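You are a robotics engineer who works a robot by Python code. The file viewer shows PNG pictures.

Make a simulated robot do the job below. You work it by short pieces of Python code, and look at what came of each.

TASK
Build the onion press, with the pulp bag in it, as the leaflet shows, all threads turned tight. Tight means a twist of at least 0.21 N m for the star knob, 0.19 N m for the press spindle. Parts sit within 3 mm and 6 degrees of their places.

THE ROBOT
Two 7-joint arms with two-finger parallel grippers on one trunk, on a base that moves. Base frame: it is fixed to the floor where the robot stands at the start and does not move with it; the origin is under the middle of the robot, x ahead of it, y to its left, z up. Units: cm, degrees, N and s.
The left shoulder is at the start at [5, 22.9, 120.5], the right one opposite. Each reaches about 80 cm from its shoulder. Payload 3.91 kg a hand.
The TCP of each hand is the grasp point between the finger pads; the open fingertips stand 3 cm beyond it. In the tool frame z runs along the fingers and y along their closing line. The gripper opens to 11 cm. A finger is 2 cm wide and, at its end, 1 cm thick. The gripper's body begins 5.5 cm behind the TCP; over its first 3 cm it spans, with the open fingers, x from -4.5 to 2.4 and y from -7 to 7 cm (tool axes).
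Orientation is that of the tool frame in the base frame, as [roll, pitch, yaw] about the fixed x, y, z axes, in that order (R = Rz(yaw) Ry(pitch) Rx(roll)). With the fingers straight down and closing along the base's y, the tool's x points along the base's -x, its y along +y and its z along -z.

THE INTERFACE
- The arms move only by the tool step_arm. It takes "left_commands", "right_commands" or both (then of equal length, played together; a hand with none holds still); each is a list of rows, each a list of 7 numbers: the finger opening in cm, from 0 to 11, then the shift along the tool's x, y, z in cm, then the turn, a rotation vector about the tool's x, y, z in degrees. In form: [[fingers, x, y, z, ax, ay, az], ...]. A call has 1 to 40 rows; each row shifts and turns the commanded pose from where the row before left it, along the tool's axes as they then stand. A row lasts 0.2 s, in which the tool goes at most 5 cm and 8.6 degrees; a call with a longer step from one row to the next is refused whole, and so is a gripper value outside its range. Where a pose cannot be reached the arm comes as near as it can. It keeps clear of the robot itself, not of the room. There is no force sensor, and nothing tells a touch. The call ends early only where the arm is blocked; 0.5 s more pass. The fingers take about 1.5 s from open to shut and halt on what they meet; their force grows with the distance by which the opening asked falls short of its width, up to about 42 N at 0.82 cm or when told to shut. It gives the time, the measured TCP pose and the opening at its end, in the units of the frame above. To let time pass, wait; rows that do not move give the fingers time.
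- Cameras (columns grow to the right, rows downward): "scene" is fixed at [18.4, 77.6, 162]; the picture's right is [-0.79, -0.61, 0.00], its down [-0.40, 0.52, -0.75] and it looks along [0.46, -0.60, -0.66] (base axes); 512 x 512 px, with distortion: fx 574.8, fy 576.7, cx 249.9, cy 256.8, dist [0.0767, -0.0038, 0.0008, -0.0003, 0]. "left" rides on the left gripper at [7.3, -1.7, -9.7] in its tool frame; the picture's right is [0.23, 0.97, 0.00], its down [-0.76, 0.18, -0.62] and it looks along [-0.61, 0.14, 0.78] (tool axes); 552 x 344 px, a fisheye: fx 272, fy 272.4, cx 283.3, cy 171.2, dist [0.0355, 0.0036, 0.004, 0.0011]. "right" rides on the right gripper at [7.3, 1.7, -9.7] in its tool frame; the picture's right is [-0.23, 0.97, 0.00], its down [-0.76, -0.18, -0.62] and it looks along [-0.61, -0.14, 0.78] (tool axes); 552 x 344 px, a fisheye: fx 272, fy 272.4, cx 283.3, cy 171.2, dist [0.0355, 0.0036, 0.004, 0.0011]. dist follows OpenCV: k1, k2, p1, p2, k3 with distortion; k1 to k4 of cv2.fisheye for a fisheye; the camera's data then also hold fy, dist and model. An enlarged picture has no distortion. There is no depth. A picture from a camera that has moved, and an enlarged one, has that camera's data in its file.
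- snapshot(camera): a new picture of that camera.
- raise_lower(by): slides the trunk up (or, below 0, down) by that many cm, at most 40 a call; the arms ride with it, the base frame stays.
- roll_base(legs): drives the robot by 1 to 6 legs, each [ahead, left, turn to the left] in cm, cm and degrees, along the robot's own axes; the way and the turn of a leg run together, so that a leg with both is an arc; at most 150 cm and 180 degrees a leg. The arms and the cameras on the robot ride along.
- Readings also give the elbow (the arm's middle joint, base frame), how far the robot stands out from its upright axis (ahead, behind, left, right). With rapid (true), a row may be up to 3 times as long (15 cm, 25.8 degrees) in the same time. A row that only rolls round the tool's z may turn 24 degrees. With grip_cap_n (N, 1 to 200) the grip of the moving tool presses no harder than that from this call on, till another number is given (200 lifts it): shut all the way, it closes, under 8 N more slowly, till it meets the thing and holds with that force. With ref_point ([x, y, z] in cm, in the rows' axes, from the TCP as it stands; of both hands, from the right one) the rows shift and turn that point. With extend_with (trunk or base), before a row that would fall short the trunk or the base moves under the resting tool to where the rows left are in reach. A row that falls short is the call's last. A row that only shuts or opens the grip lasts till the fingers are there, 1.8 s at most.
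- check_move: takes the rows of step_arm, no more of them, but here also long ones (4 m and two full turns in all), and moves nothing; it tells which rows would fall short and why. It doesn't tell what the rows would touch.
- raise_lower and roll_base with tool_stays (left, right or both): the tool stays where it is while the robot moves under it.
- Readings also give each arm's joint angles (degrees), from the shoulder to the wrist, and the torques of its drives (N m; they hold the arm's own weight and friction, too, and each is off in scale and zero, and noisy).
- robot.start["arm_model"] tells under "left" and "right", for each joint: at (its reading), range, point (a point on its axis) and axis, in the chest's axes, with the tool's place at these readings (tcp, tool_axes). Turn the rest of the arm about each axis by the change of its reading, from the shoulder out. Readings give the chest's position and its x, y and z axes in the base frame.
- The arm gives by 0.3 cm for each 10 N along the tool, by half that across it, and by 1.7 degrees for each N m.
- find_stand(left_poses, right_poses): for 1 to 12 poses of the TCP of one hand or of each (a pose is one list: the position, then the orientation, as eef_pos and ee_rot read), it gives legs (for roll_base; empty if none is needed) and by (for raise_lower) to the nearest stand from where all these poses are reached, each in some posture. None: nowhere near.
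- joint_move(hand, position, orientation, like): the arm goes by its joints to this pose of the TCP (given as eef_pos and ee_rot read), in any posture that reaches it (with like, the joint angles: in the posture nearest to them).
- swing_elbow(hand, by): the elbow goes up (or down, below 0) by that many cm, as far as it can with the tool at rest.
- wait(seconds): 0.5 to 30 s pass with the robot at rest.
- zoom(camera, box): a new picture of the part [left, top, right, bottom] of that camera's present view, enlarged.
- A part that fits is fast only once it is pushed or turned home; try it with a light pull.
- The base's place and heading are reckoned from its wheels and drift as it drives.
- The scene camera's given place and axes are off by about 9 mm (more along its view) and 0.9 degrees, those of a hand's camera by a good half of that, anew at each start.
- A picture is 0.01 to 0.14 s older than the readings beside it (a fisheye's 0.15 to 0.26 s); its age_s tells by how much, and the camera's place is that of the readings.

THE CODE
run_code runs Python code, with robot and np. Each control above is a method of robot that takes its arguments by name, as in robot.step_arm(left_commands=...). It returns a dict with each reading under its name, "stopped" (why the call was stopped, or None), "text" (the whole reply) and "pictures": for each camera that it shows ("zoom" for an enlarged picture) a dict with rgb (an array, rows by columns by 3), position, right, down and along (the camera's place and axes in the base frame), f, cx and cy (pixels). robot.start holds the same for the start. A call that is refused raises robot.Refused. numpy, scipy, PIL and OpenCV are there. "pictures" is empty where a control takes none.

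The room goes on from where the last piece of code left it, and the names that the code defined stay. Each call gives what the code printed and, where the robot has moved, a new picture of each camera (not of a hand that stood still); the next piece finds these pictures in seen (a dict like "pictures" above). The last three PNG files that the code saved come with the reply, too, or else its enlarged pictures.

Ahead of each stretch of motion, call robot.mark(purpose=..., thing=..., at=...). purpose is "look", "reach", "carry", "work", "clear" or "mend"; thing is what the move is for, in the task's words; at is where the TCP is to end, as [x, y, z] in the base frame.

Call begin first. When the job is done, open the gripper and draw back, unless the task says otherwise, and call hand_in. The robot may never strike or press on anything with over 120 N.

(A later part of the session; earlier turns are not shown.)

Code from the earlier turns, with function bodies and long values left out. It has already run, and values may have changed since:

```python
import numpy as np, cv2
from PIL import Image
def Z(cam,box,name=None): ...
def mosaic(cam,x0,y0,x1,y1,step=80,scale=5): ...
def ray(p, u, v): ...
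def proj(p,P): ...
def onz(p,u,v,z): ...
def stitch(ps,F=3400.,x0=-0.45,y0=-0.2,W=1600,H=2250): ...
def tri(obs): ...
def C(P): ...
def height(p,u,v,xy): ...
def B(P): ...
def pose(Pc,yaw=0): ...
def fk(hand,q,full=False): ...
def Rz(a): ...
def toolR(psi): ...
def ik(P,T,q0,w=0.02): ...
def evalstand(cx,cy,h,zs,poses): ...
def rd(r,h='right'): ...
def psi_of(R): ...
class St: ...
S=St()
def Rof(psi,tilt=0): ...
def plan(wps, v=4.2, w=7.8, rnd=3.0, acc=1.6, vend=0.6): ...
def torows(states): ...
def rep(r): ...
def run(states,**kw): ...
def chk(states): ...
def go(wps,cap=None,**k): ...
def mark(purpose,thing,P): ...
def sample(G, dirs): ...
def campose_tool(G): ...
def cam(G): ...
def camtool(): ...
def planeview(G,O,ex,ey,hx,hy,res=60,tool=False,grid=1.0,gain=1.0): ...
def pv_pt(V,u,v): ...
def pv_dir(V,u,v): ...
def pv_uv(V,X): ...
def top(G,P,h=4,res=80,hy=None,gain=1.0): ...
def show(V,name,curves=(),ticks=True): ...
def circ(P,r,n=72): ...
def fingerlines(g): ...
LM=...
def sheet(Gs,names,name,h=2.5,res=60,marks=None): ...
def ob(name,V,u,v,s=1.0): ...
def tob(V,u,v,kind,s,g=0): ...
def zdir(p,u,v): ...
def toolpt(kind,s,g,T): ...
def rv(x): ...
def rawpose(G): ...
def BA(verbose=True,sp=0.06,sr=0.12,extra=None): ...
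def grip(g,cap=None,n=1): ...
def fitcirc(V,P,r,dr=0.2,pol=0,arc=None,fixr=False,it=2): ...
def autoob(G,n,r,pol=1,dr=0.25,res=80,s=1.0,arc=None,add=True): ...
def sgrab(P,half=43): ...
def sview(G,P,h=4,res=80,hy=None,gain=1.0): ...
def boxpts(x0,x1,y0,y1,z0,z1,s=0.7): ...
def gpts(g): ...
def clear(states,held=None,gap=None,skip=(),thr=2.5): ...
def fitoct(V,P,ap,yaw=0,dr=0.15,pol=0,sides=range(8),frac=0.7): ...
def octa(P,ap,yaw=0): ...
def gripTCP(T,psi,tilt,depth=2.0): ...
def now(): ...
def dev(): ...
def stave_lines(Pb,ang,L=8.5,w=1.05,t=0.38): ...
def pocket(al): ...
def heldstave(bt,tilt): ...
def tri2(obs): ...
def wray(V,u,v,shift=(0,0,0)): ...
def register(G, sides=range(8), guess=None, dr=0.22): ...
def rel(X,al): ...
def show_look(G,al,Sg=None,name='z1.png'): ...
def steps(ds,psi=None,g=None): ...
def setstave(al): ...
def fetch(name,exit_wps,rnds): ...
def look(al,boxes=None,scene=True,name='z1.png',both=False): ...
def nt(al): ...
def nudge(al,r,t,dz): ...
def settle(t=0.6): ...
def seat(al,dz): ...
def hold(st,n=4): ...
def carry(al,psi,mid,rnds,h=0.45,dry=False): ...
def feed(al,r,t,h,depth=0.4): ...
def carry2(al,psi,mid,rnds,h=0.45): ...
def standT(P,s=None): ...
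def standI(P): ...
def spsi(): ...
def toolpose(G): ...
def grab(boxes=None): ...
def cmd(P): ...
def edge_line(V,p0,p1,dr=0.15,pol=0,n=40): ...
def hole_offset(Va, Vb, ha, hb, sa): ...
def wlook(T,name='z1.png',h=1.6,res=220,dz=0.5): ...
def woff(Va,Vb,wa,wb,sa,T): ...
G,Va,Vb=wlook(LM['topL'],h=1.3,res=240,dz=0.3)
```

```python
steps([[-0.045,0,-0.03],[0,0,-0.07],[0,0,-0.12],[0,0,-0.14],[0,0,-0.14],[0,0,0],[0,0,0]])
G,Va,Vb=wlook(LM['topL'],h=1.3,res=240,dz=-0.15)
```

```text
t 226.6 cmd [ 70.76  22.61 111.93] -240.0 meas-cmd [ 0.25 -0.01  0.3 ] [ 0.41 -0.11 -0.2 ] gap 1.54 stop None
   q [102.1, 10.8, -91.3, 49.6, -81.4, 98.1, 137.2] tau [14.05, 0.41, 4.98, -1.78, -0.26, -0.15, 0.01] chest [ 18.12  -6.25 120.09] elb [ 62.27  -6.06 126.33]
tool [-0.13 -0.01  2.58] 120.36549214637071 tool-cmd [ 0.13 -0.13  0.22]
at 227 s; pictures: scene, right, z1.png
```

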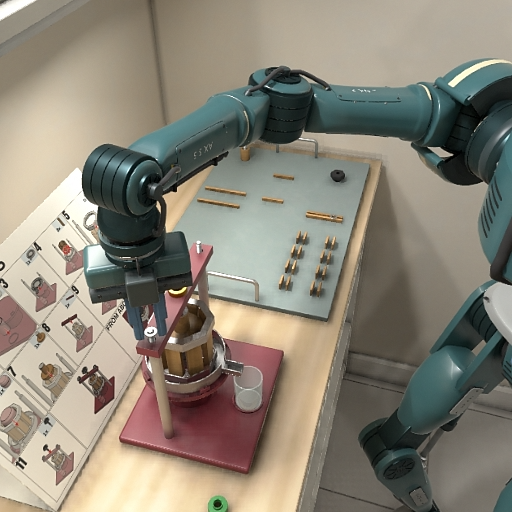

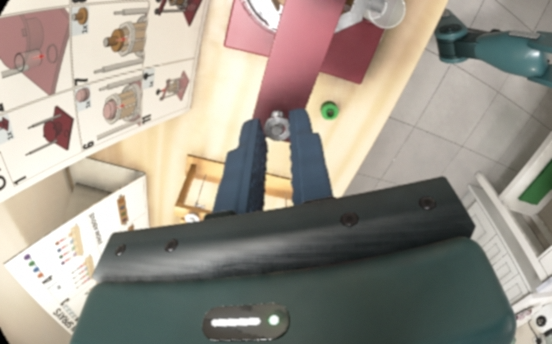

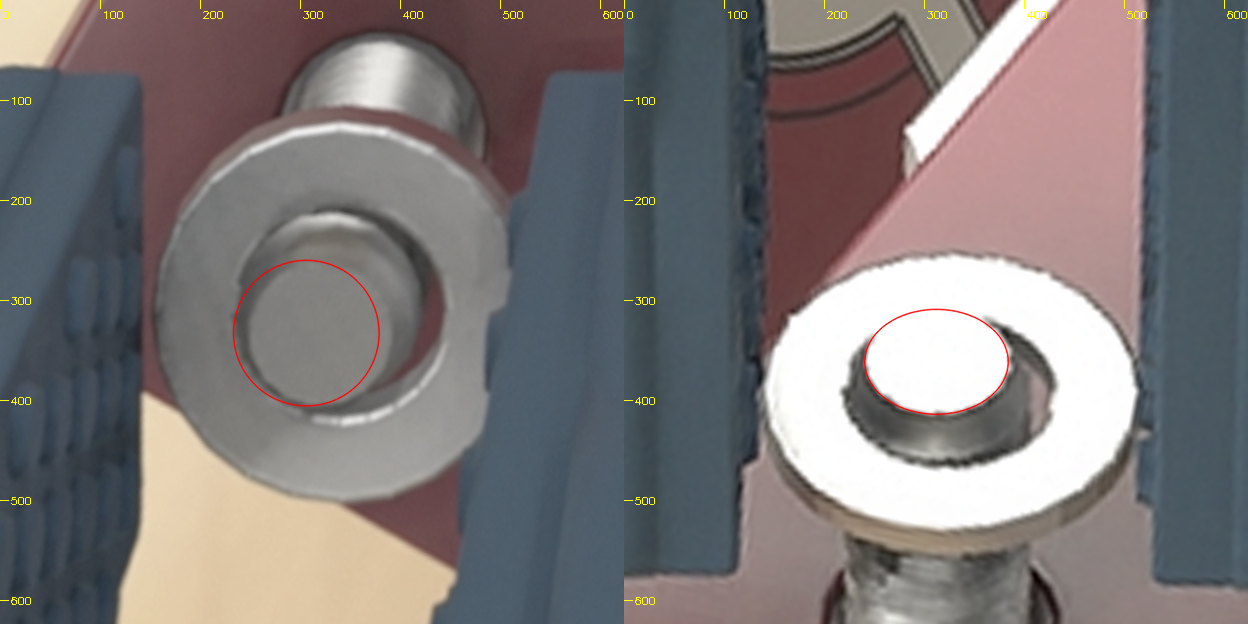

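```python
steps([[0.025,0.01,-0.2],[0,0,-0.3],[0,0,-0.3],[0,0,-0.22],[0,0,0]])
mark('clear','washer',S.P+[0,0,4]); grip(2.6)
CMDL=S.P.copy(); print(CMDL)
G,Va,Vb=wlook(LM['topL']-[0,0,1.2],h=1.6,res=150,dz=-0.2,name='z2.png')
OFF0=np.array([0.06,0.13,0.0])
Pk=cmd(LM['w2']+[0,0,2.5]); ps_=-181.1
st=plan([(S.P+[0,0,4],S.psi,2.6),([64,14,115.5],-230,2.8),([59,-20,107],-195,2.8),(Pk+[0,0,6.5],ps_,2.8),(Pk+[0,0,1.5],ps_,2.8)],rnd=[2,4,8,3],vend=0.5); clear(st); r=chk(st)
```

```text
t 227.8 cmd [ 70.79  22.62 110.91] -240.0 meas-cmd [ 0.17 -0.03  0.2 ] [ 0.4   0.11 -0.1 ] gap 0.75 stop None
   q [101.2, 11.0, -91.6, 49.9, -81.7, 97.1, 137.1] tau [13.57, 0.65, 4.75, -1.74, -0.48, -0.44, 0.04] chest [ 18.08  -6.29 120.09] elb [ 62.34  -5.78 126.39]
t 228.6 cmd [ 70.79  22.62 110.91] -240.0 meas-cmd [ 0.26 -0.03  0.11] [ 0.4   0.11 -0.2 ] gap 2.55 stop None
   q [101.1, 10.9, -91.6, 49.7, -81.8, 97.1, 137.0] tau [14.19, 0.54, 5.06, -1.3, -0.22, -0.15, 0.03] chest [ 18.12  -6.25 120.08] elb [ 62.2   -5.95 125.97]
[ 70.79  22.62 110.91]
tool [0.14 0.11 2.71] 120.38882462511886 tool-cmd [ 0.38 -0.01  0.17]
clear {'postL': (1.51, 0.0), 'studL': (0.73, 0.0), 'bar1': (0.97, 0.0)}
21 rows: every row is in reach
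at 229 s; pictures: scene, right, z2.png
```

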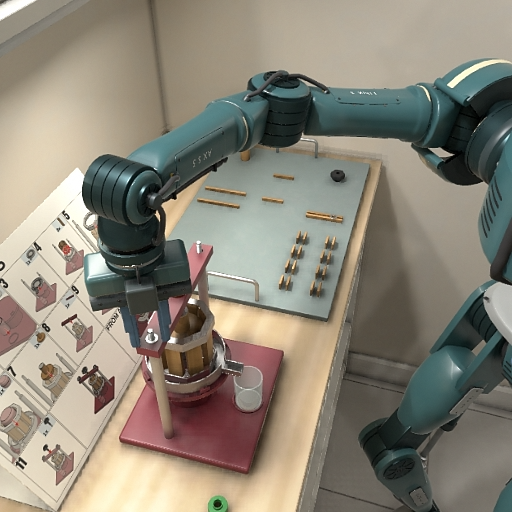

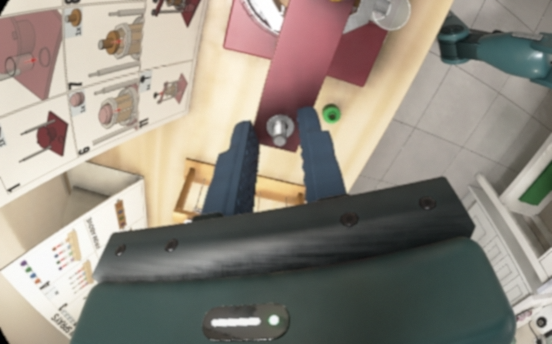

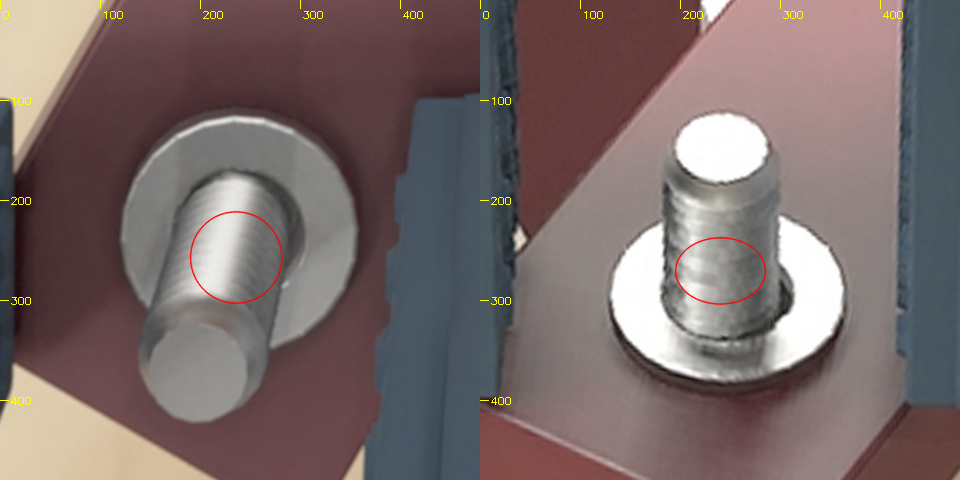

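```python
mark('reach','washer',Pk); run(hold(st))
V47=grab([[230,70,322,162]]); S47=sgrab(LM['w2']+[0,0,2])
Va=top(V47,LM['w2'],2.5,130); Vb=sview(S47,LM['w2']+[0,0,1],2.5,130); Image.fromarray(np.hstack([show(Va,None,[circ(LM['w2'],0.8)]),show(Vb,None,[circ(LM['w2'],0.8)])])).save('z1.png')
c,R_,q=fitcirc(Va,LM['w2'],0.43,0.2); print(pv_pt(Va,*c)-toolpose(V47)[0],R_,q,psi_of(toolpose(V47)[1]))
```

```text
t 233.7 cmd [ 56.21 -36.32  91.14] -181.1 meas-cmd [0.14 0.22 0.06] [ 0.   0.1 -0.5] gap 2.84 stop None
   q [88.3, 136.7, -113.5, 135.0, -107.1, 71.9, 40.0] tau [-1.97, -0.09, 5.03, 0.63, -0.23, -0.11, -0.01] chest [ 18.13  -6.33 120.11] elb [ 32.8  -52.23 120.31]
[-0.07  0.   -3.95] 0.4362976750268383 0.8833333333333333 179.06138668264936
at 234 s; pictures: scene, right, z1.png
```

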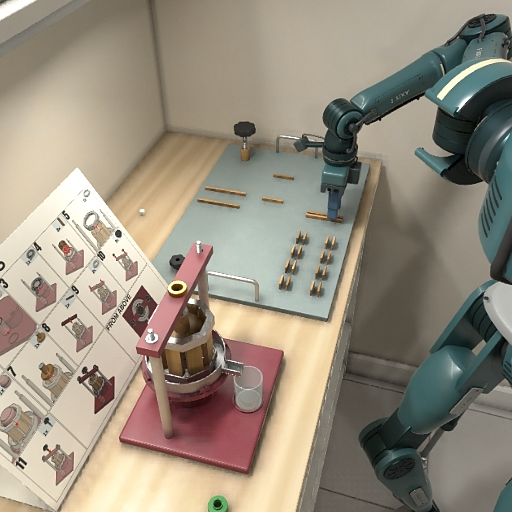

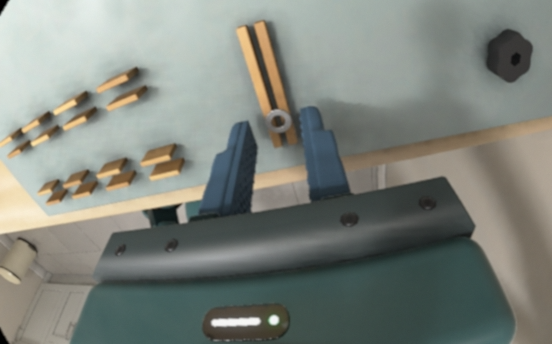

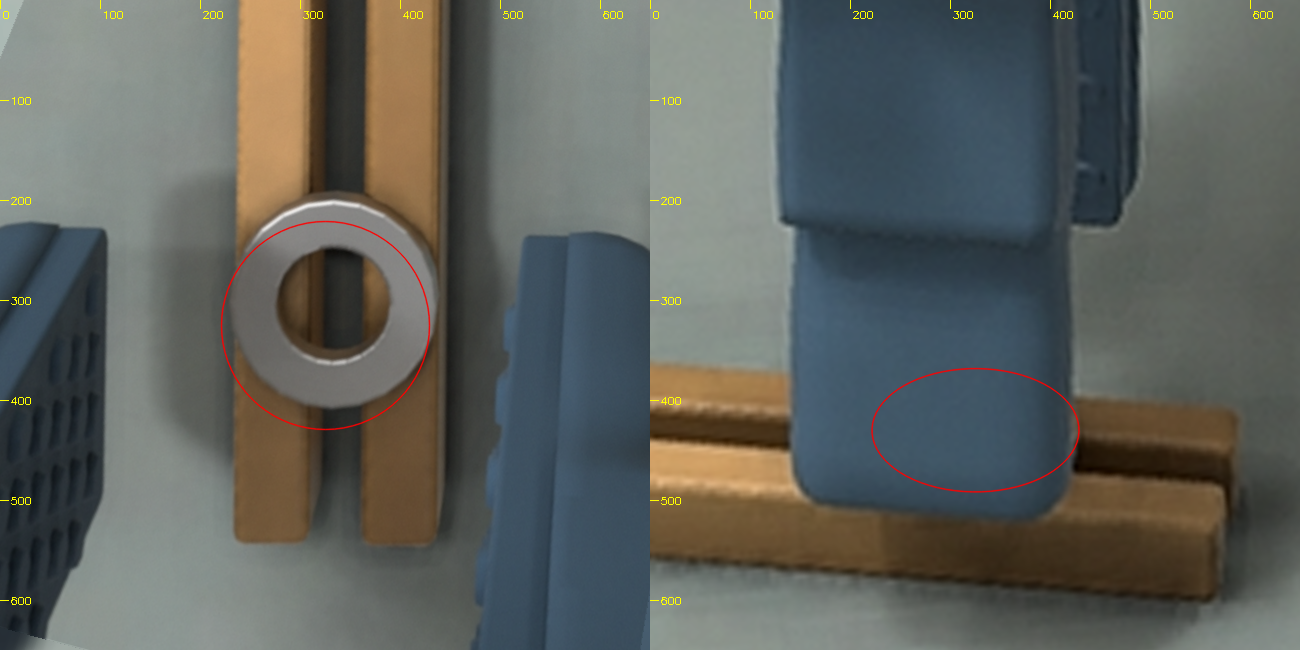

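```python
steps([[-0.05,0,-0.45],[0,0,-0.45],[0,0,-0.32],[0,0,-0.2],[0,0,0],[0,0,0]],g=2.5,psi=S.psi+0.1)
grip(0,6)
mark('carry','washer',[70.9,5,111.2])
steps([[0,0,0.12],[0,0,0.15],[0,0,0.2],[0,0,0.3],[0,0,0.45],[0,0,0.4],[0,0,0],[0,0,0]])
V48=grab([[230,85,322,177]]); S48=sgrab(LM['w2']+[0,0,2])
Va=planeview(V48,[0,0,2.6],[0,1,0],[-1,0,0],2.5,2.5,140,tool=True); Vb=sview(S48,LM['w2']+[0,0,1.5],2.5,140); Image.fromarray(np.hstack([show(Va,None,[circ([0,0,2.6],0.8)]),show(Vb,None,[circ(LM['w2'],0.8)])])).save('z1.png')
```

```text
t 235.0 cmd [ 56.16 -36.32  89.72] -181.0 meas-cmd [-0.03  0.23 -0.06] [-0.  0.  0.] gap 2.43 stop None
   q [88.3, 135.8, -116.8, 134.2, -109.4, 69.5, 40.4] tau [-2.45, -0.17, 4.81, 0.45, -0.24, -0.19, -0.02] chest [ 18.13  -6.33 120.11] elb [ 33.3  -52.43 119.91]
t 236.0 cmd [ 56.16 -36.32  89.72] -181.0 meas-cmd [-0.03  0.2  -0.07] [-0.   0.  -0.1] gap 1.61 stop None
   q [88.3, 135.8, -116.9, 134.2, -109.4, 69.5, 40.5] tau [-1.8, 0.42, 4.89, 0.8, -0.22, -0.18, -0.03] chest [ 18.13  -6.33 120.11] elb [ 33.51 -52.36 119.57]
t 237.9 cmd [ 56.16 -36.32  91.34] -181.0 meas-cmd [-0.06  0.3  -0.05] [ 0.  -0.  -0.1] gap 0.0 stop None
   q [87.1, 137.1, -112.7, 135.7, -106.7, 71.5, 39.8] tau [-2.4, -0.05, 4.62, 0.45, -0.29, -0.12, 0.02] chest [ 18.13  -6.33 120.11] elb [ 32.82 -52.08 120.43]
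at 238 s; pictures: scene, right, z1.png
```

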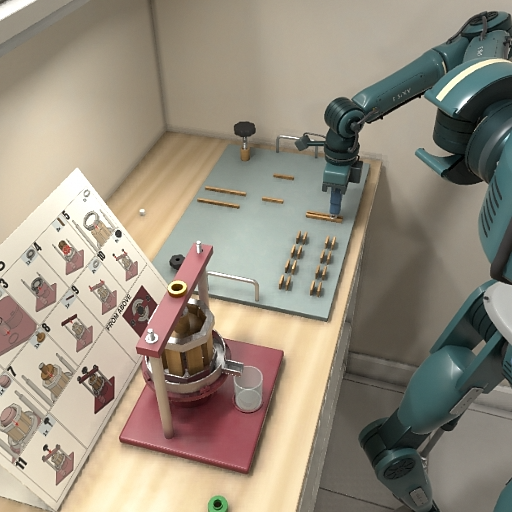

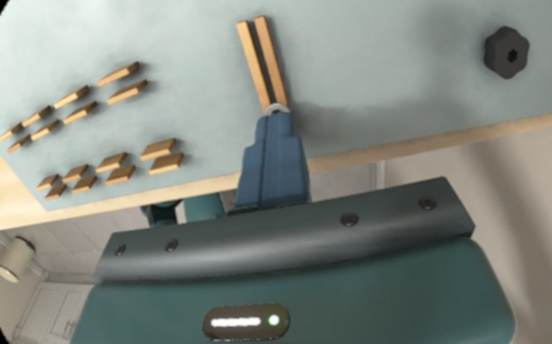

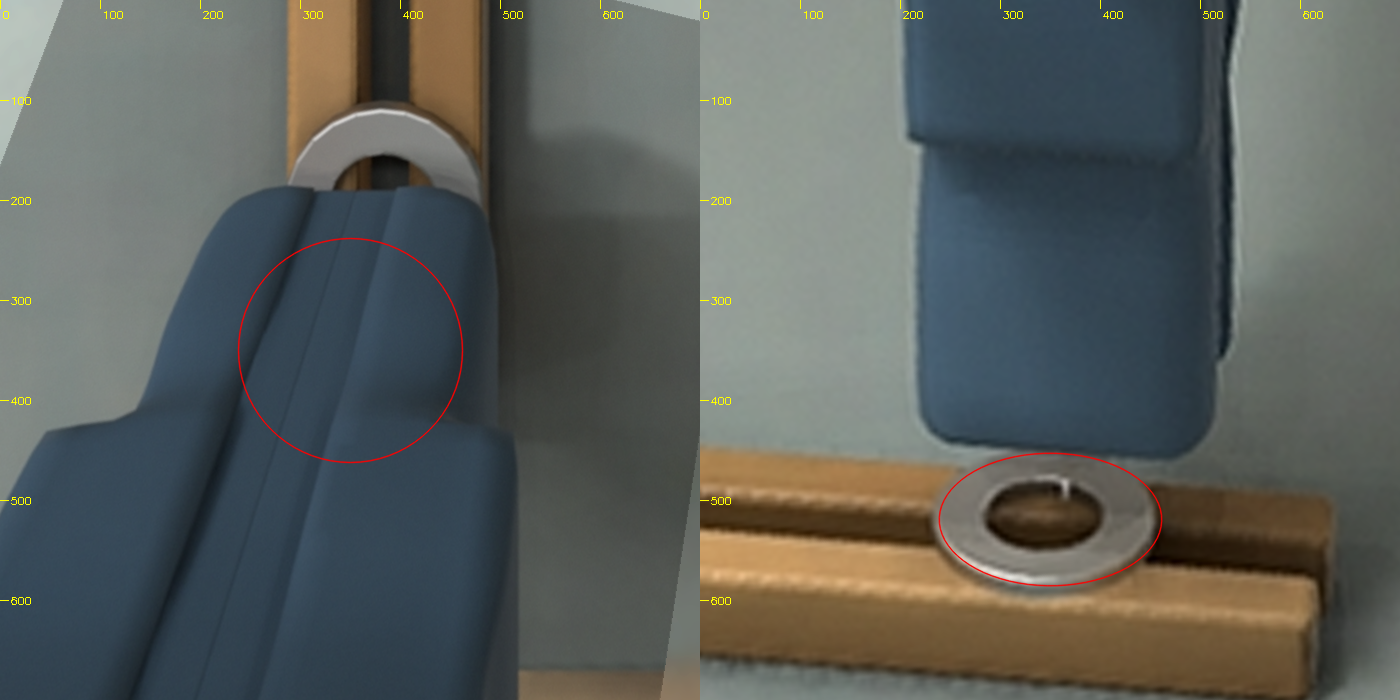

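```python
import inspect
G=grab()
print(toolpose(G))
V=top(G,np.array(LM['w2']),h=3,res=130)
show(V,'z1.png',[circ(np.array(LM['w2']),0.8),circ(np.array(LM['w2']),0.43)])
Gs=sgrab(np.array(LM['w2']))
V2=sview(Gs,np.array(LM['w2']),h=5,res=70)
show(V2,'z2.png')
from PIL import Image
r=robot.snapshot(camera='right'); Image.fromarray(r['pictures']['right']['rgb']).resize((1104,688)).save('z3.png')
```

```text
(array([ 56.35, -35.67,  91.38]), array([[ 1.  , -0.01, -0.  ],
       [-0.01, -1.  ,  0.  ],
       [-0.  , -0.  , -1.  ]]))
at 238 s; pictures: z1.png, z2.png, z3.png
```

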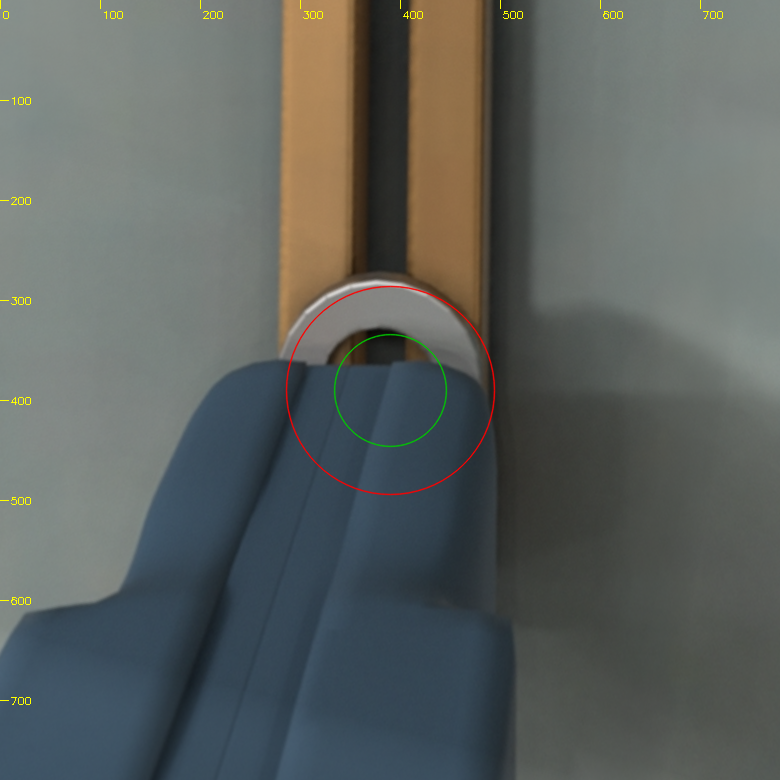

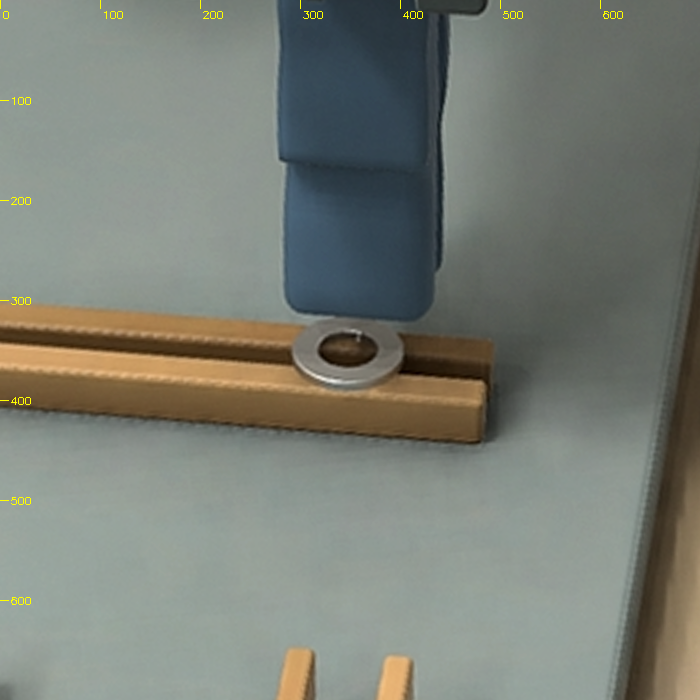

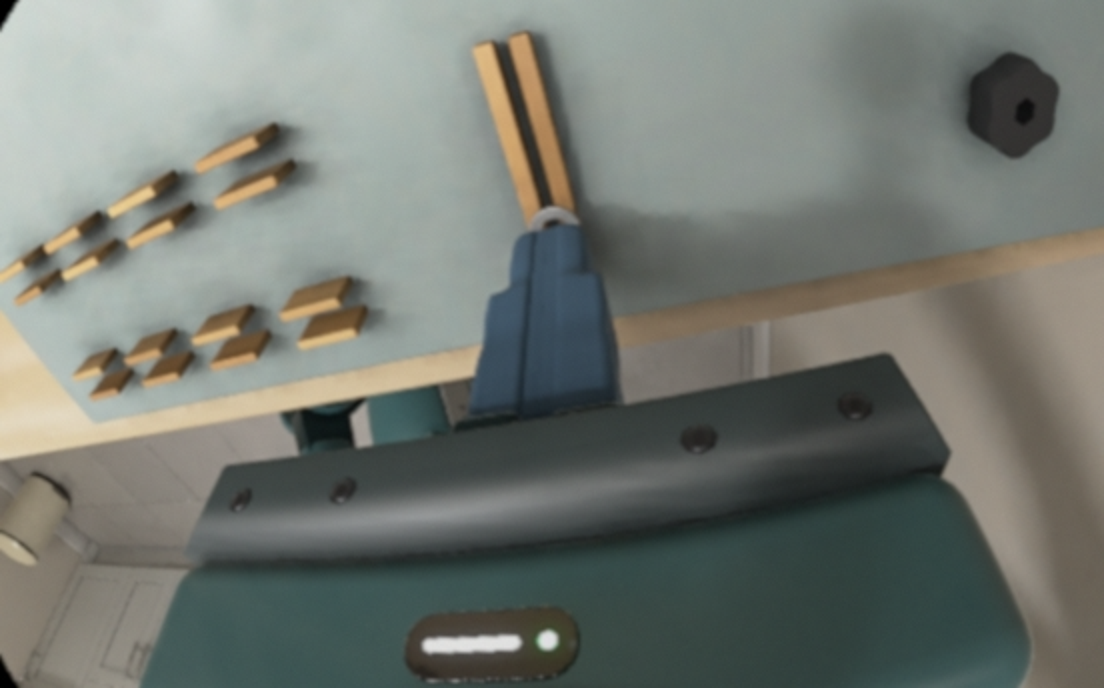

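```python
LM['w2']=np.array([56.56,-35.71,87.14])
Pw=np.array([56.37,-36.36,90.22])
mark('mend','second washer',np.array([56.37,-36.36,89.95]))
st=plan([(np.array([56.25,-36.34,91.2]),-205,3.0),(Pw,-240,3.0)],v=1.0)
st=hold(st,4)
print(np.round(st,2)); print(chk(st))
r=run(st)
print(S.r['right_eef_pos'],C(np.array(S.r['right_eef_pos'])),S.r['right_finger_gap'],S.r['right_joint torques'],S.r['right_joint angles'])
G=grab(); print(toolpose(G))
V=top(G,np.array(LM['w2']),h=3,res=130)
show(V,'z1.png',[circ(np.array(LM['w2']),0.8),circ(np.array(LM['w2']),0.43)])
Gs=sgrab(np.array(LM['w2']))
V2=sview(Gs,np.array(LM['w2']),h=3,res=130)
show(V2,'z2.png')
```

```text
[[  56.19  -36.33   91.29 -188.76    0.95    0.  ]
 [  56.22  -36.33   91.21 -196.53    1.72    0.  ]
 [  56.25  -36.34   91.09 -204.29    2.29    0.  ]
 [  56.27  -36.34   90.95 -212.05    2.69    0.  ]
 [  56.3   -36.35   90.77 -219.82    2.91    0.  ]
 [  56.33  -36.35   90.57 -227.58    3.      0.  ]
 [  56.35  -36.36   90.35 -235.34    3.      0.  ]
 [  56.37  -36.36   90.22 -240.      3.      0.  ]
 [  56.37  -36.36   90.22 -240.      3.      0.  ]
 [  56.37  -36.36   90.22 -240.      3.      0.  ]
 [  56.37  -36.36   90.22 -240.      3.      0.  ]
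 [  56.37  -36.36   90.22 -240.      3.      0.  ]]
12 rows: every row is in reach
{'stopped': None, 'text': 'every row is in reach', 'every row is in reach': '', 'pictures': {}}
t 240.3 cmd [ 56.37 -36.36  90.22] -240.0 meas-cmd [-0.1   0.05  0.05] [ 0.14 -0.04 -0.3 ] gap 2.99 stop None
   q [87.8, 136.4, -114.6, 134.7, -107.9, 70.5, 98.9] tau [-2.39, 0.21, 4.75, 0.39, -0.26, -0.13, -0.06] chest [ 18.12  -6.37 119.76] elb [ 33.37 -52.26 120.  ]
[65.54, -13.73, 90.27] [ 56.27 -36.31  90.27] 2.99 [-2.39, 0.21, 4.75, 0.39, -0.26, -0.13, -0.06] [87.8, 136.4, -114.6, 134.7, -107.9, 70.5, 98.9]
(array([ 56.47, -35.83,  90.41]), array([[ 0.5 , -0.86,  0.  ],
       [-0.86, -0.5 ,  0.  ],
       [ 0.  , -0.  , -1.  ]]))
at 240 s; pictures: scene, right, z1.png, z2.png
```

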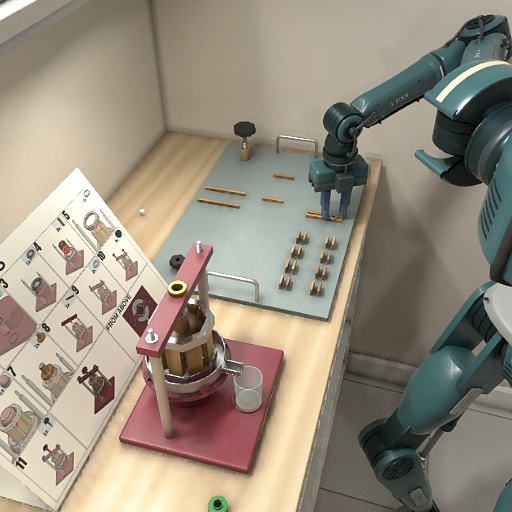

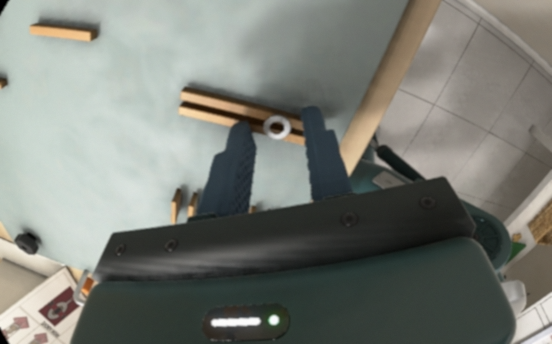

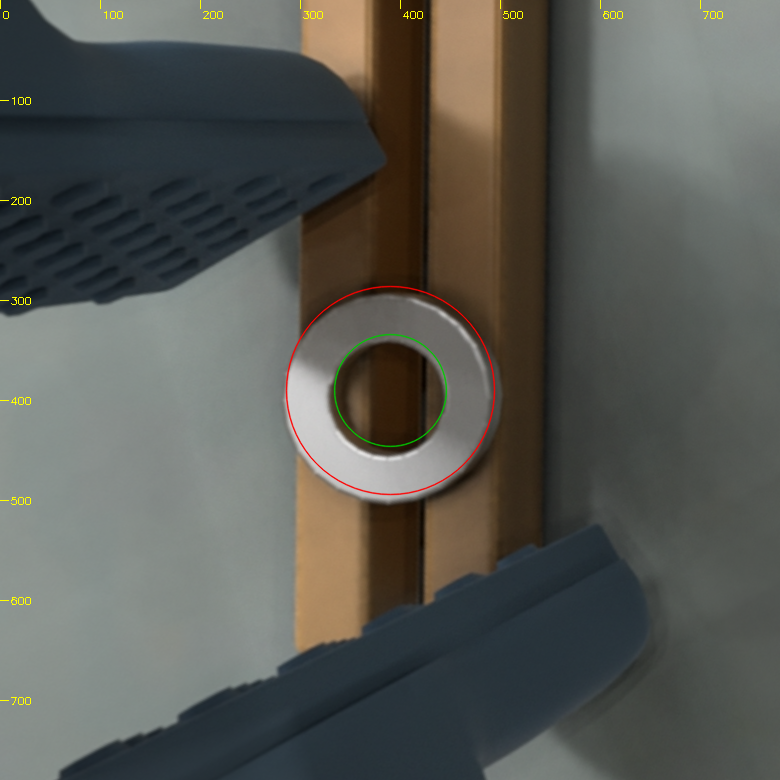

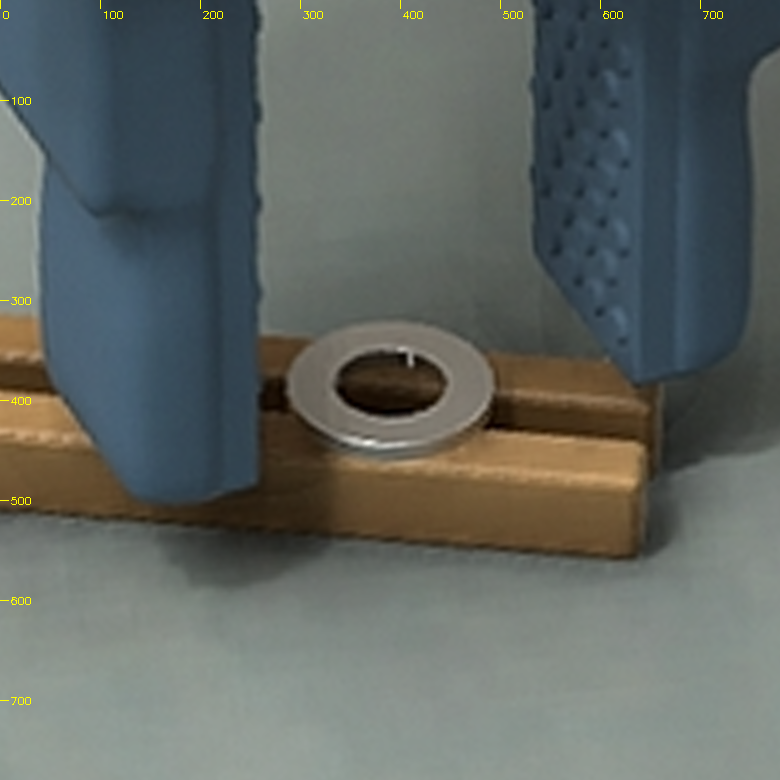

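```python
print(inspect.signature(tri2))
def tri(Va,a,Vb,b):
    o1,d1=wray(Va,*a); o2,d2=wray(Vb,*b)
    A=np.zeros((3,3)); bb=np.zeros(3)
    for o,d in((o1,d1),(o2,d2)):
        d=d/np.linalg.norm(d); M=np.eye(3)-np.outer(d,d); A+=M; bb+=M@o
    P=np.linalg.solve(A,bb)
    n=np.cross(d1,d2); n/=np.linalg.norm(n)
    return P, float((o1-o2)@n)
print(tri(V,(598,523),V2,(637,383)))
print(tri(V,(386,160),V2,(259,485)))
print(tri(V,(388,398),V2,(390,383)))
```

```text
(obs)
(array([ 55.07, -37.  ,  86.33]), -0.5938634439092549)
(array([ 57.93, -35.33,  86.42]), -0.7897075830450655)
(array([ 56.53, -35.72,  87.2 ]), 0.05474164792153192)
at 240 s; pictures: none, as the robot has not moved
```

```python
print(tri(V,(598,523),V2,(533,255)))
print(tri(V,(168,290),V2,(259,485)))
```

```text
(array([ 55.6 , -37.38,  87.3 ]), 0.06436959751858144)
(array([ 57.36, -34.13,  87.33]), 0.03634975473749303)
at 240 s; pictures: none, as the robot has not moved
```

```python
st=np.array([[56.39,-36.35,90.05,-240,2.5,0],[56.4,-36.34,89.92,-240,2.2,0],[56.4,-36.34,89.9,-240,2.2,0]])
run(hold(st,3))
grip(0,7)
settle(0.6)
G=grab(); print(toolpose(G))
V=top(G,np.array(LM['w2']),h=3,res=130)
show(V,'z1.png',[circ(np.array(LM['w2']),0.8),circ(np.array(LM['w2']),0.43)])
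Gs=sgrab(np.array(LM['w2']))
V2=sview(Gs,np.array(LM['w2']),h=3,res=130)
show(V2,'z2.png')
```

```text
t 241.6 cmd [ 56.4  -36.34  89.9 ] -240.0 meas-cmd [-0.17  0.08  0.08] [ 0.09  0.05 -0.3 ] gap 2.31 stop None
   q [87.9, 135.9, -115.2, 134.3, -108.2, 70.1, 99.2] tau [-2.59, -0.11, 4.27, 0.33, -0.22, -0.31, -0.03] chest [ 18.1   -6.36 119.76] elb [ 33.02 -52.24 119.68]
t 242.6 cmd [ 56.4  -36.34  89.9 ] -240.0 meas-cmd [-0.16  0.1   0.08] [ 0.09  0.05 -0.3 ] gap 1.53 stop None
   q [87.9, 135.8, -115.2, 134.4, -108.2, 70.2, 99.3] tau [-2.2, 0.36, 4.14, 0.33, -0.28, -0.22, 0.0] chest [ 18.11  -6.36 119.76] elb [ 33.49 -52.38 119.64]
t 243.2 cmd [ 56.4  -36.34  89.9 ] -240.0 meas-cmd [-0.16  0.1   0.08] [ 0.09  0.05 -0.3 ] gap 1.53 stop None
   q [87.9, 135.8, -115.2, 134.4, -108.2, 70.2, 99.3] tau [-2.24, 0.44, 4.25, 0.42, -0.22, -0.21, -0.01] chest [ 18.1   -6.36 119.76] elb [ 33.49 -52.38 119.64]
(array([ 56.69, -35.86,  90.03]), array([[ 0.51, -0.86, -0.  ],
       [-0.86, -0.51,  0.  ],
       [-0.  ,  0.  , -1.  ]]))
at 243 s; pictures: scene, right, z1.png, z2.png
```

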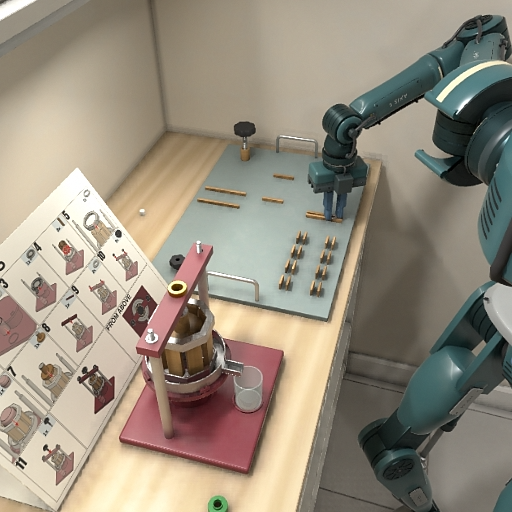

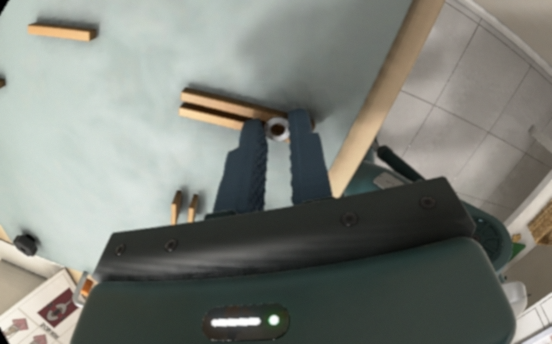

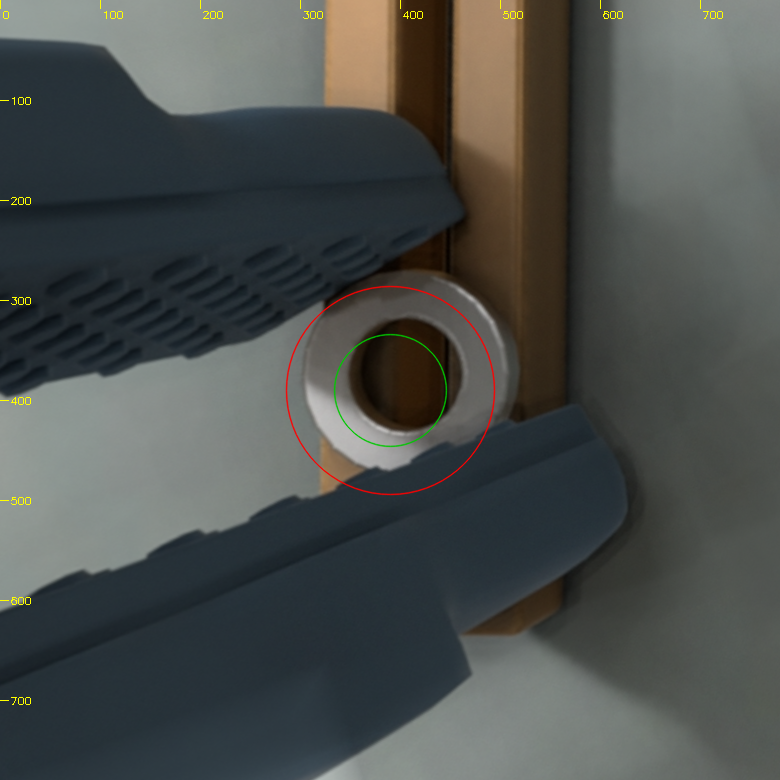

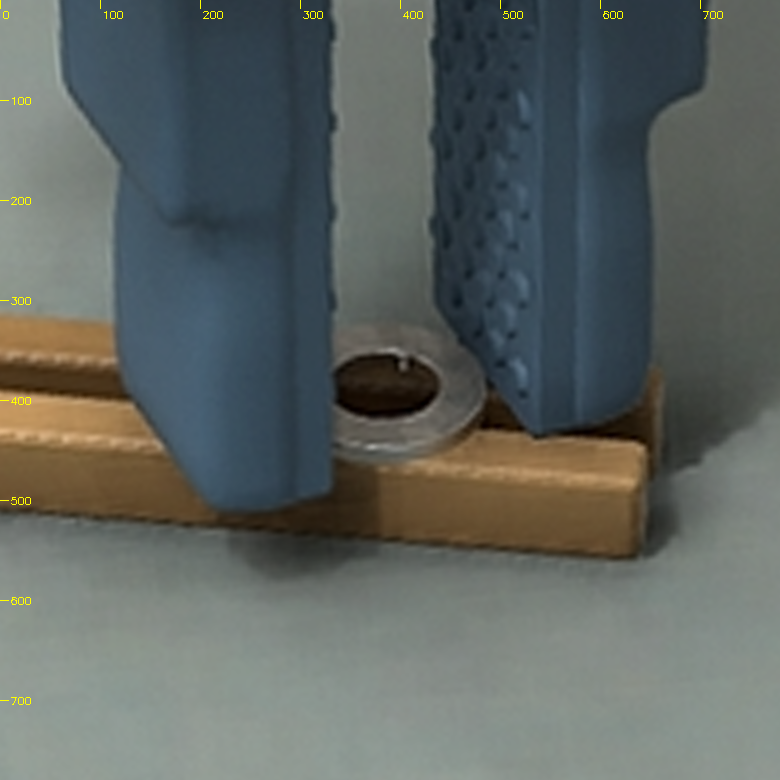

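```python
Ph=np.array([70.92,5.04,112.95])
mark('carry','second washer',np.array([70.92,5.04,110.95]))
st=np.array([[56.4,-36.34,90.3,-240,0,0],[56.4,-36.34,91.1,-240,0,0],[56.4,-36.34,92.3,-240,0,0]])
run(st)
if S.r['right_finger_gap']>1.4:
    st=plan([(np.array([57.5,-33,101]),-240,0),(np.array([66,-8,114.5]),-240,0),(np.array([70.92,5.04,115.0]),-240,0),(Ph,-240,0)],v=3.6,rnd=3.0)
    st=hold(st,4)
    print(len(st),chk(st)); print(clear(st,gap=1.6))
    if robot: run(st)
    OFF0=np.array([0.2,0,0.2])
    TR=np.array([70.90,5.44,109.57])
    Va,Vb=wlook(TR)
```

```text
t 244.2 cmd [ 56.4  -36.34  92.3 ] -240.0 meas-cmd [-0.   0.1  0.1] [ 0.09  0.05 -0.3 ] gap 1.53 stop None
   q [86.5, 137.5, -109.2, 136.0, -104.1, 73.2, 98.0] tau [-2.72, 0.37, 4.66, 0.39, -0.25, -0.12, 0.0] chest [ 18.11  -6.36 119.76] elb [ 32.5  -52.25 120.8 ]
22 rows: every row is in reach
22 {'stopped': None, 'text': 'every row is in reach', 'every row is in reach': '', 'pictures': {}}
clear {'studR': (0.56, 18.0), 'bar2': (2.18, 18.0)}
None
t 248.7 cmd [ 70.92   5.04 112.95] -240.0 meas-cmd [ 0.24  0.   -0.03] [ 0.09  0.05 -0.3 ] gap 1.53 stop None
   q [101.9, 45.5, -85.6, 91.5, -81.2, 102.5, 145.2] tau [11.39, -0.57, 6.63, -1.36, -0.2, -0.1, -0.01] chest [ 18.11  -6.21 120.32] elb [ 66.42 -24.11 125.01]
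tool [0.02 0.05 3.55] 120.37995328672017 tool-cmd [ 0.11 -0.1   0.17]
Traceback (most recent call last):
  File "code118", line 12, in <module>
    Va,Vb=wlook(TR)
    ^^^^^
ValueError: too many values to unpack (expected 2)
at 249 s; pictures: scene, right, z1.png
```

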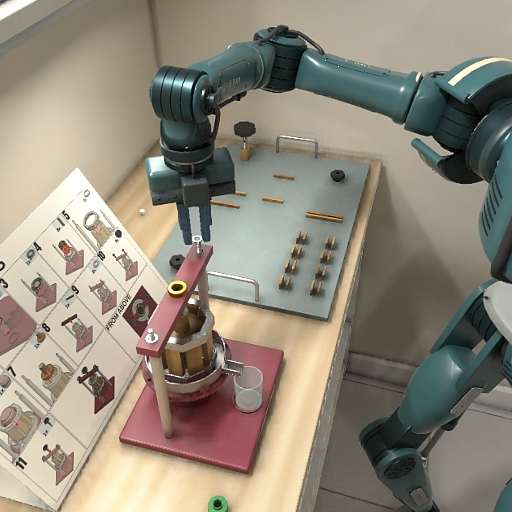

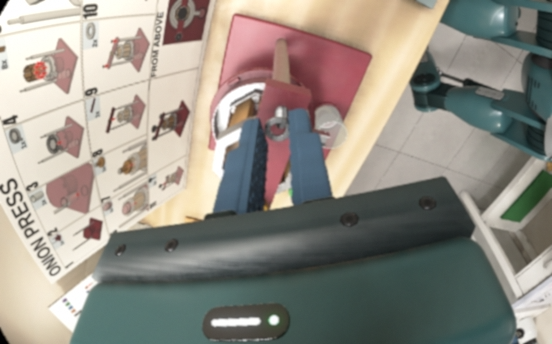

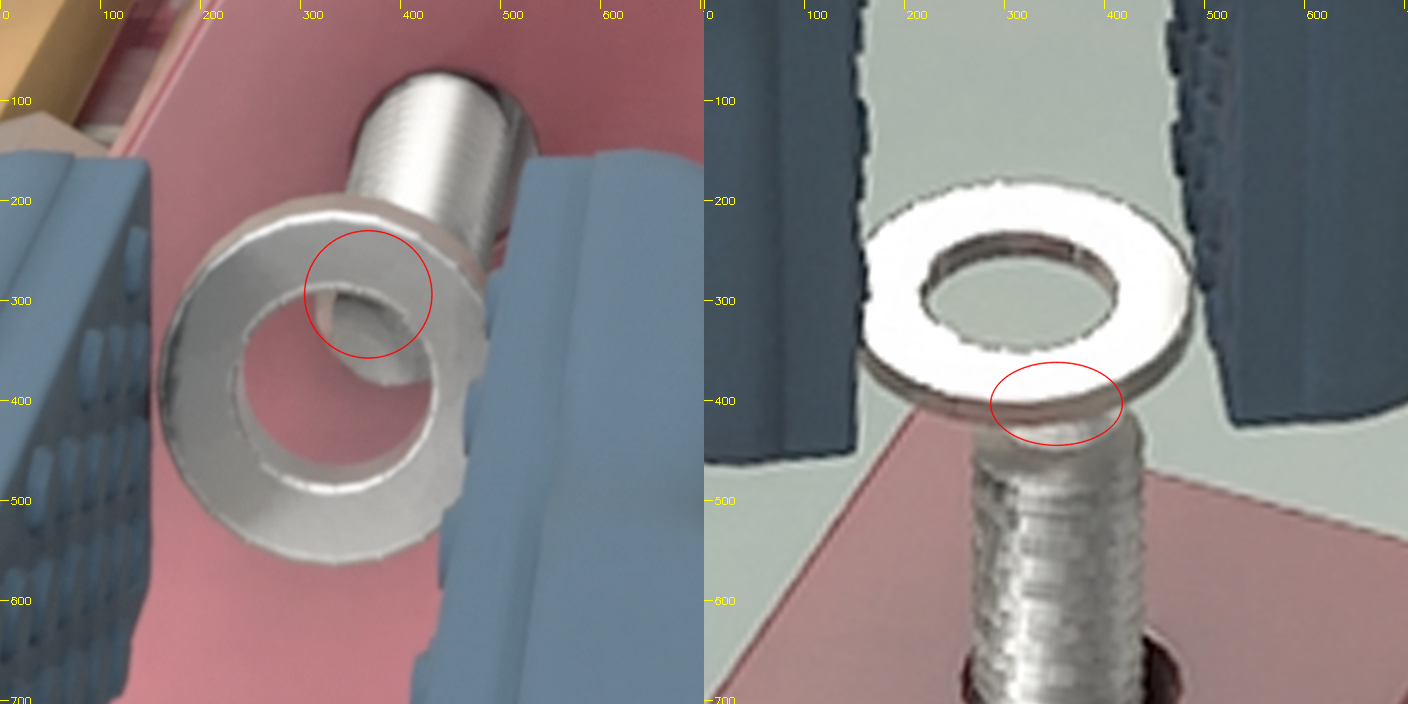

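```python
o=wlook(TR)
print([type(x) for x in o], [list(x.keys()) if isinstance(x,dict) else None for x in o])
Va,Vb=o[-2],o[-1]
print(woff(Va,Vb,(338,388),(315.5,291),(389,321),TR))
print(tri(Va,(338,388),Vb,(315.5,291)), tri(Va,(389,321),Vb,(352,404)))
```

```text
tool [0.02 0.05 3.55] 120.37995328672017 tool-cmd [ 0.11 -0.1   0.17]
[<class 'dict'>, <class 'dict'>, <class 'dict'>] [['tiles', 'snap', 'cam', 'P', 'R', 'psi', 'r', 'id', 'o', 'M', 'stand'], ['rgb', 'O', 'ex', 'ey', 'res', 'W', 'H', 'G', 'o', 'M', 'tool'], ['rgb', 'O', 'ex', 'ey', 'res', 'W', 'H', 'G', 'o', 'M', 'tool']]
shift [ 0.15 -0.06  0.  ] part-stud [0.15 0.04 0.64] [0.01 0.01] in tool [-0.05 -0.    2.91] tool-cmd [ 0.26 -0.16  0.17]
[0.15 0.04 0.64]
(array([ 70.97,   5.53, 110.26]), 0.1383640634970144) (array([ 70.81,   5.49, 109.63]), 0.11859478910138961)
at 249 s; pictures: z1.png
```

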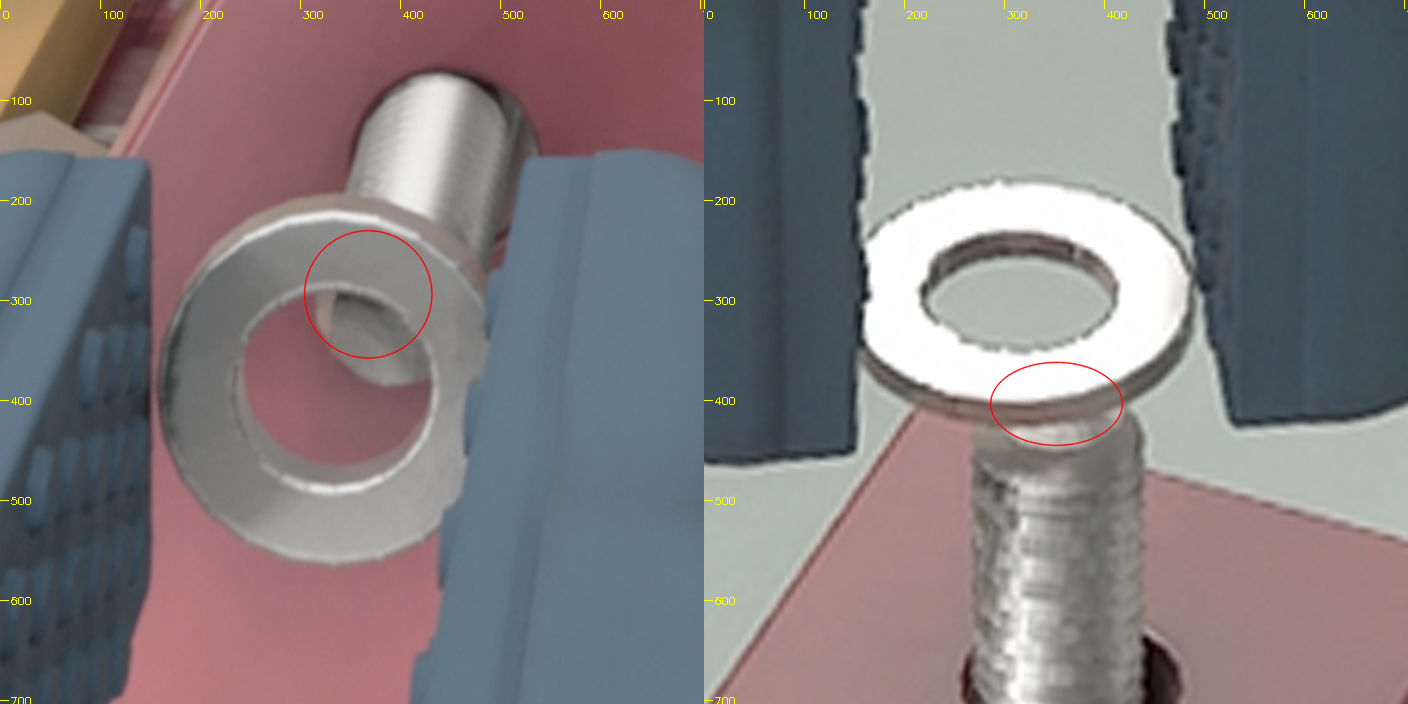

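```python
st=np.array([[70.83,5.02,112.8,-240,0,0],[70.81,5.01,112.62,-240,0,0]])
run(hold(st,3))
G,Va,Vb=wlook(TR)
```

```text
t 249.8 cmd [ 70.81   5.01 112.62] -240.0 meas-cmd [ 0.24 -0.01  0.15] [ 0.09  0.05 -0.3 ] gap 1.53 stop None
   q [101.6, 45.6, -85.7, 91.9, -81.3, 102.2, 145.5] tau [11.02, -0.94, 6.59, -1.61, -0.25, -0.1, -0.03] chest [ 18.11  -6.21 120.32] elb [ 66.75 -23.92 125.41]
tool [ 0.01 -0.05  3.13] 120.38078478598764 tool-cmd [ 0.21 -0.17  0.08]
at 250 s; pictures: scene, z1.png
```

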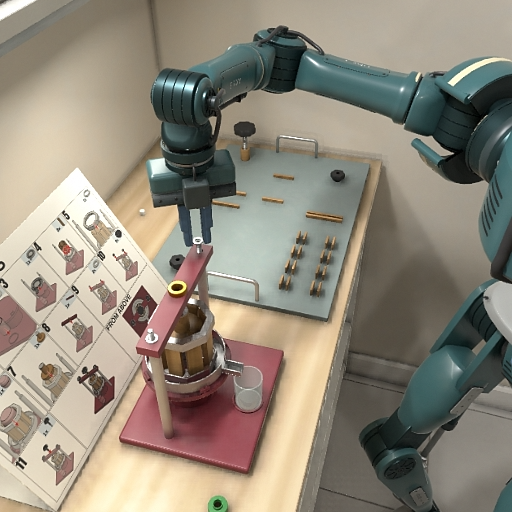

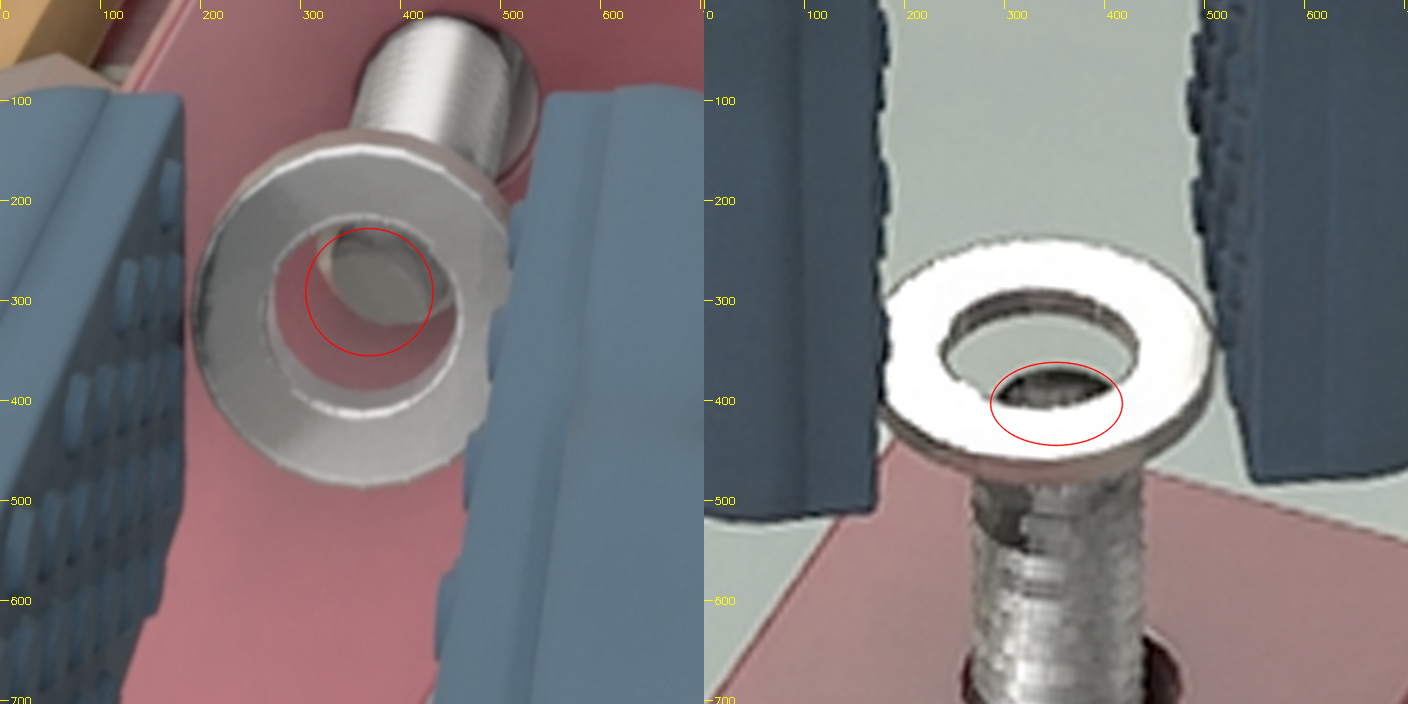

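```python
print(woff(Va,Vb,(364,315),(336,348),(392,260),TR))
print(tri(Va,(364,315),Vb,(336,348)), tri(Va,(392,260),Vb,(353,409)))
```

```text
shift [0.02 0.18 0.  ] part-stud [0.04 0.08 0.37] [0. 0.] in tool [0.04 0.02 2.75] tool-cmd [0.23 0.01 0.08]
[0.04 0.08 0.37]
(array([ 70.95,   5.41, 109.85]), 0.08761137012075716) (array([ 70.9 ,   5.33, 109.45]), 0.07650592237503653)
at 250 s; pictures: none, as the robot has not moved
```

```python
st=np.array([[70.78,4.96,112.52,-240,0,0],[70.78,4.95,112.35,-240,0,0],[70.78,4.95,112.15,-240,0,0],[70.78,4.95,111.9,-240,0,0],[70.78,4.95,111.55,-240,0,0],[70.78,4.95,111.2,-240,0,0],[70.78,4.95,111.0,-240,0,0]])
run(hold(st,2))
G,Va,Vb=wlook(TR-np.array([0,0,1.2]))
```

```text
t 251.7 cmd [ 70.78   4.95 111.  ] -240.0 meas-cmd [ 0.1   0.07 -0.03] [ 0.09  0.05 -0.3 ] gap 1.46 stop None
   q [100.6, 46.2, -87.5, 93.2, -82.0, 99.7, 145.7] tau [11.17, -0.39, 6.56, -1.53, -0.22, -0.11, 0.0] chest [ 18.04  -6.24 120.42] elb [ 67.09 -24.19 124.51]
tool [-0.12  0.02  2.7 ] 120.39170770650657 tool-cmd [ 0.11 -0.04  0.07]
at 252 s; pictures: scene, right, z1.png
```

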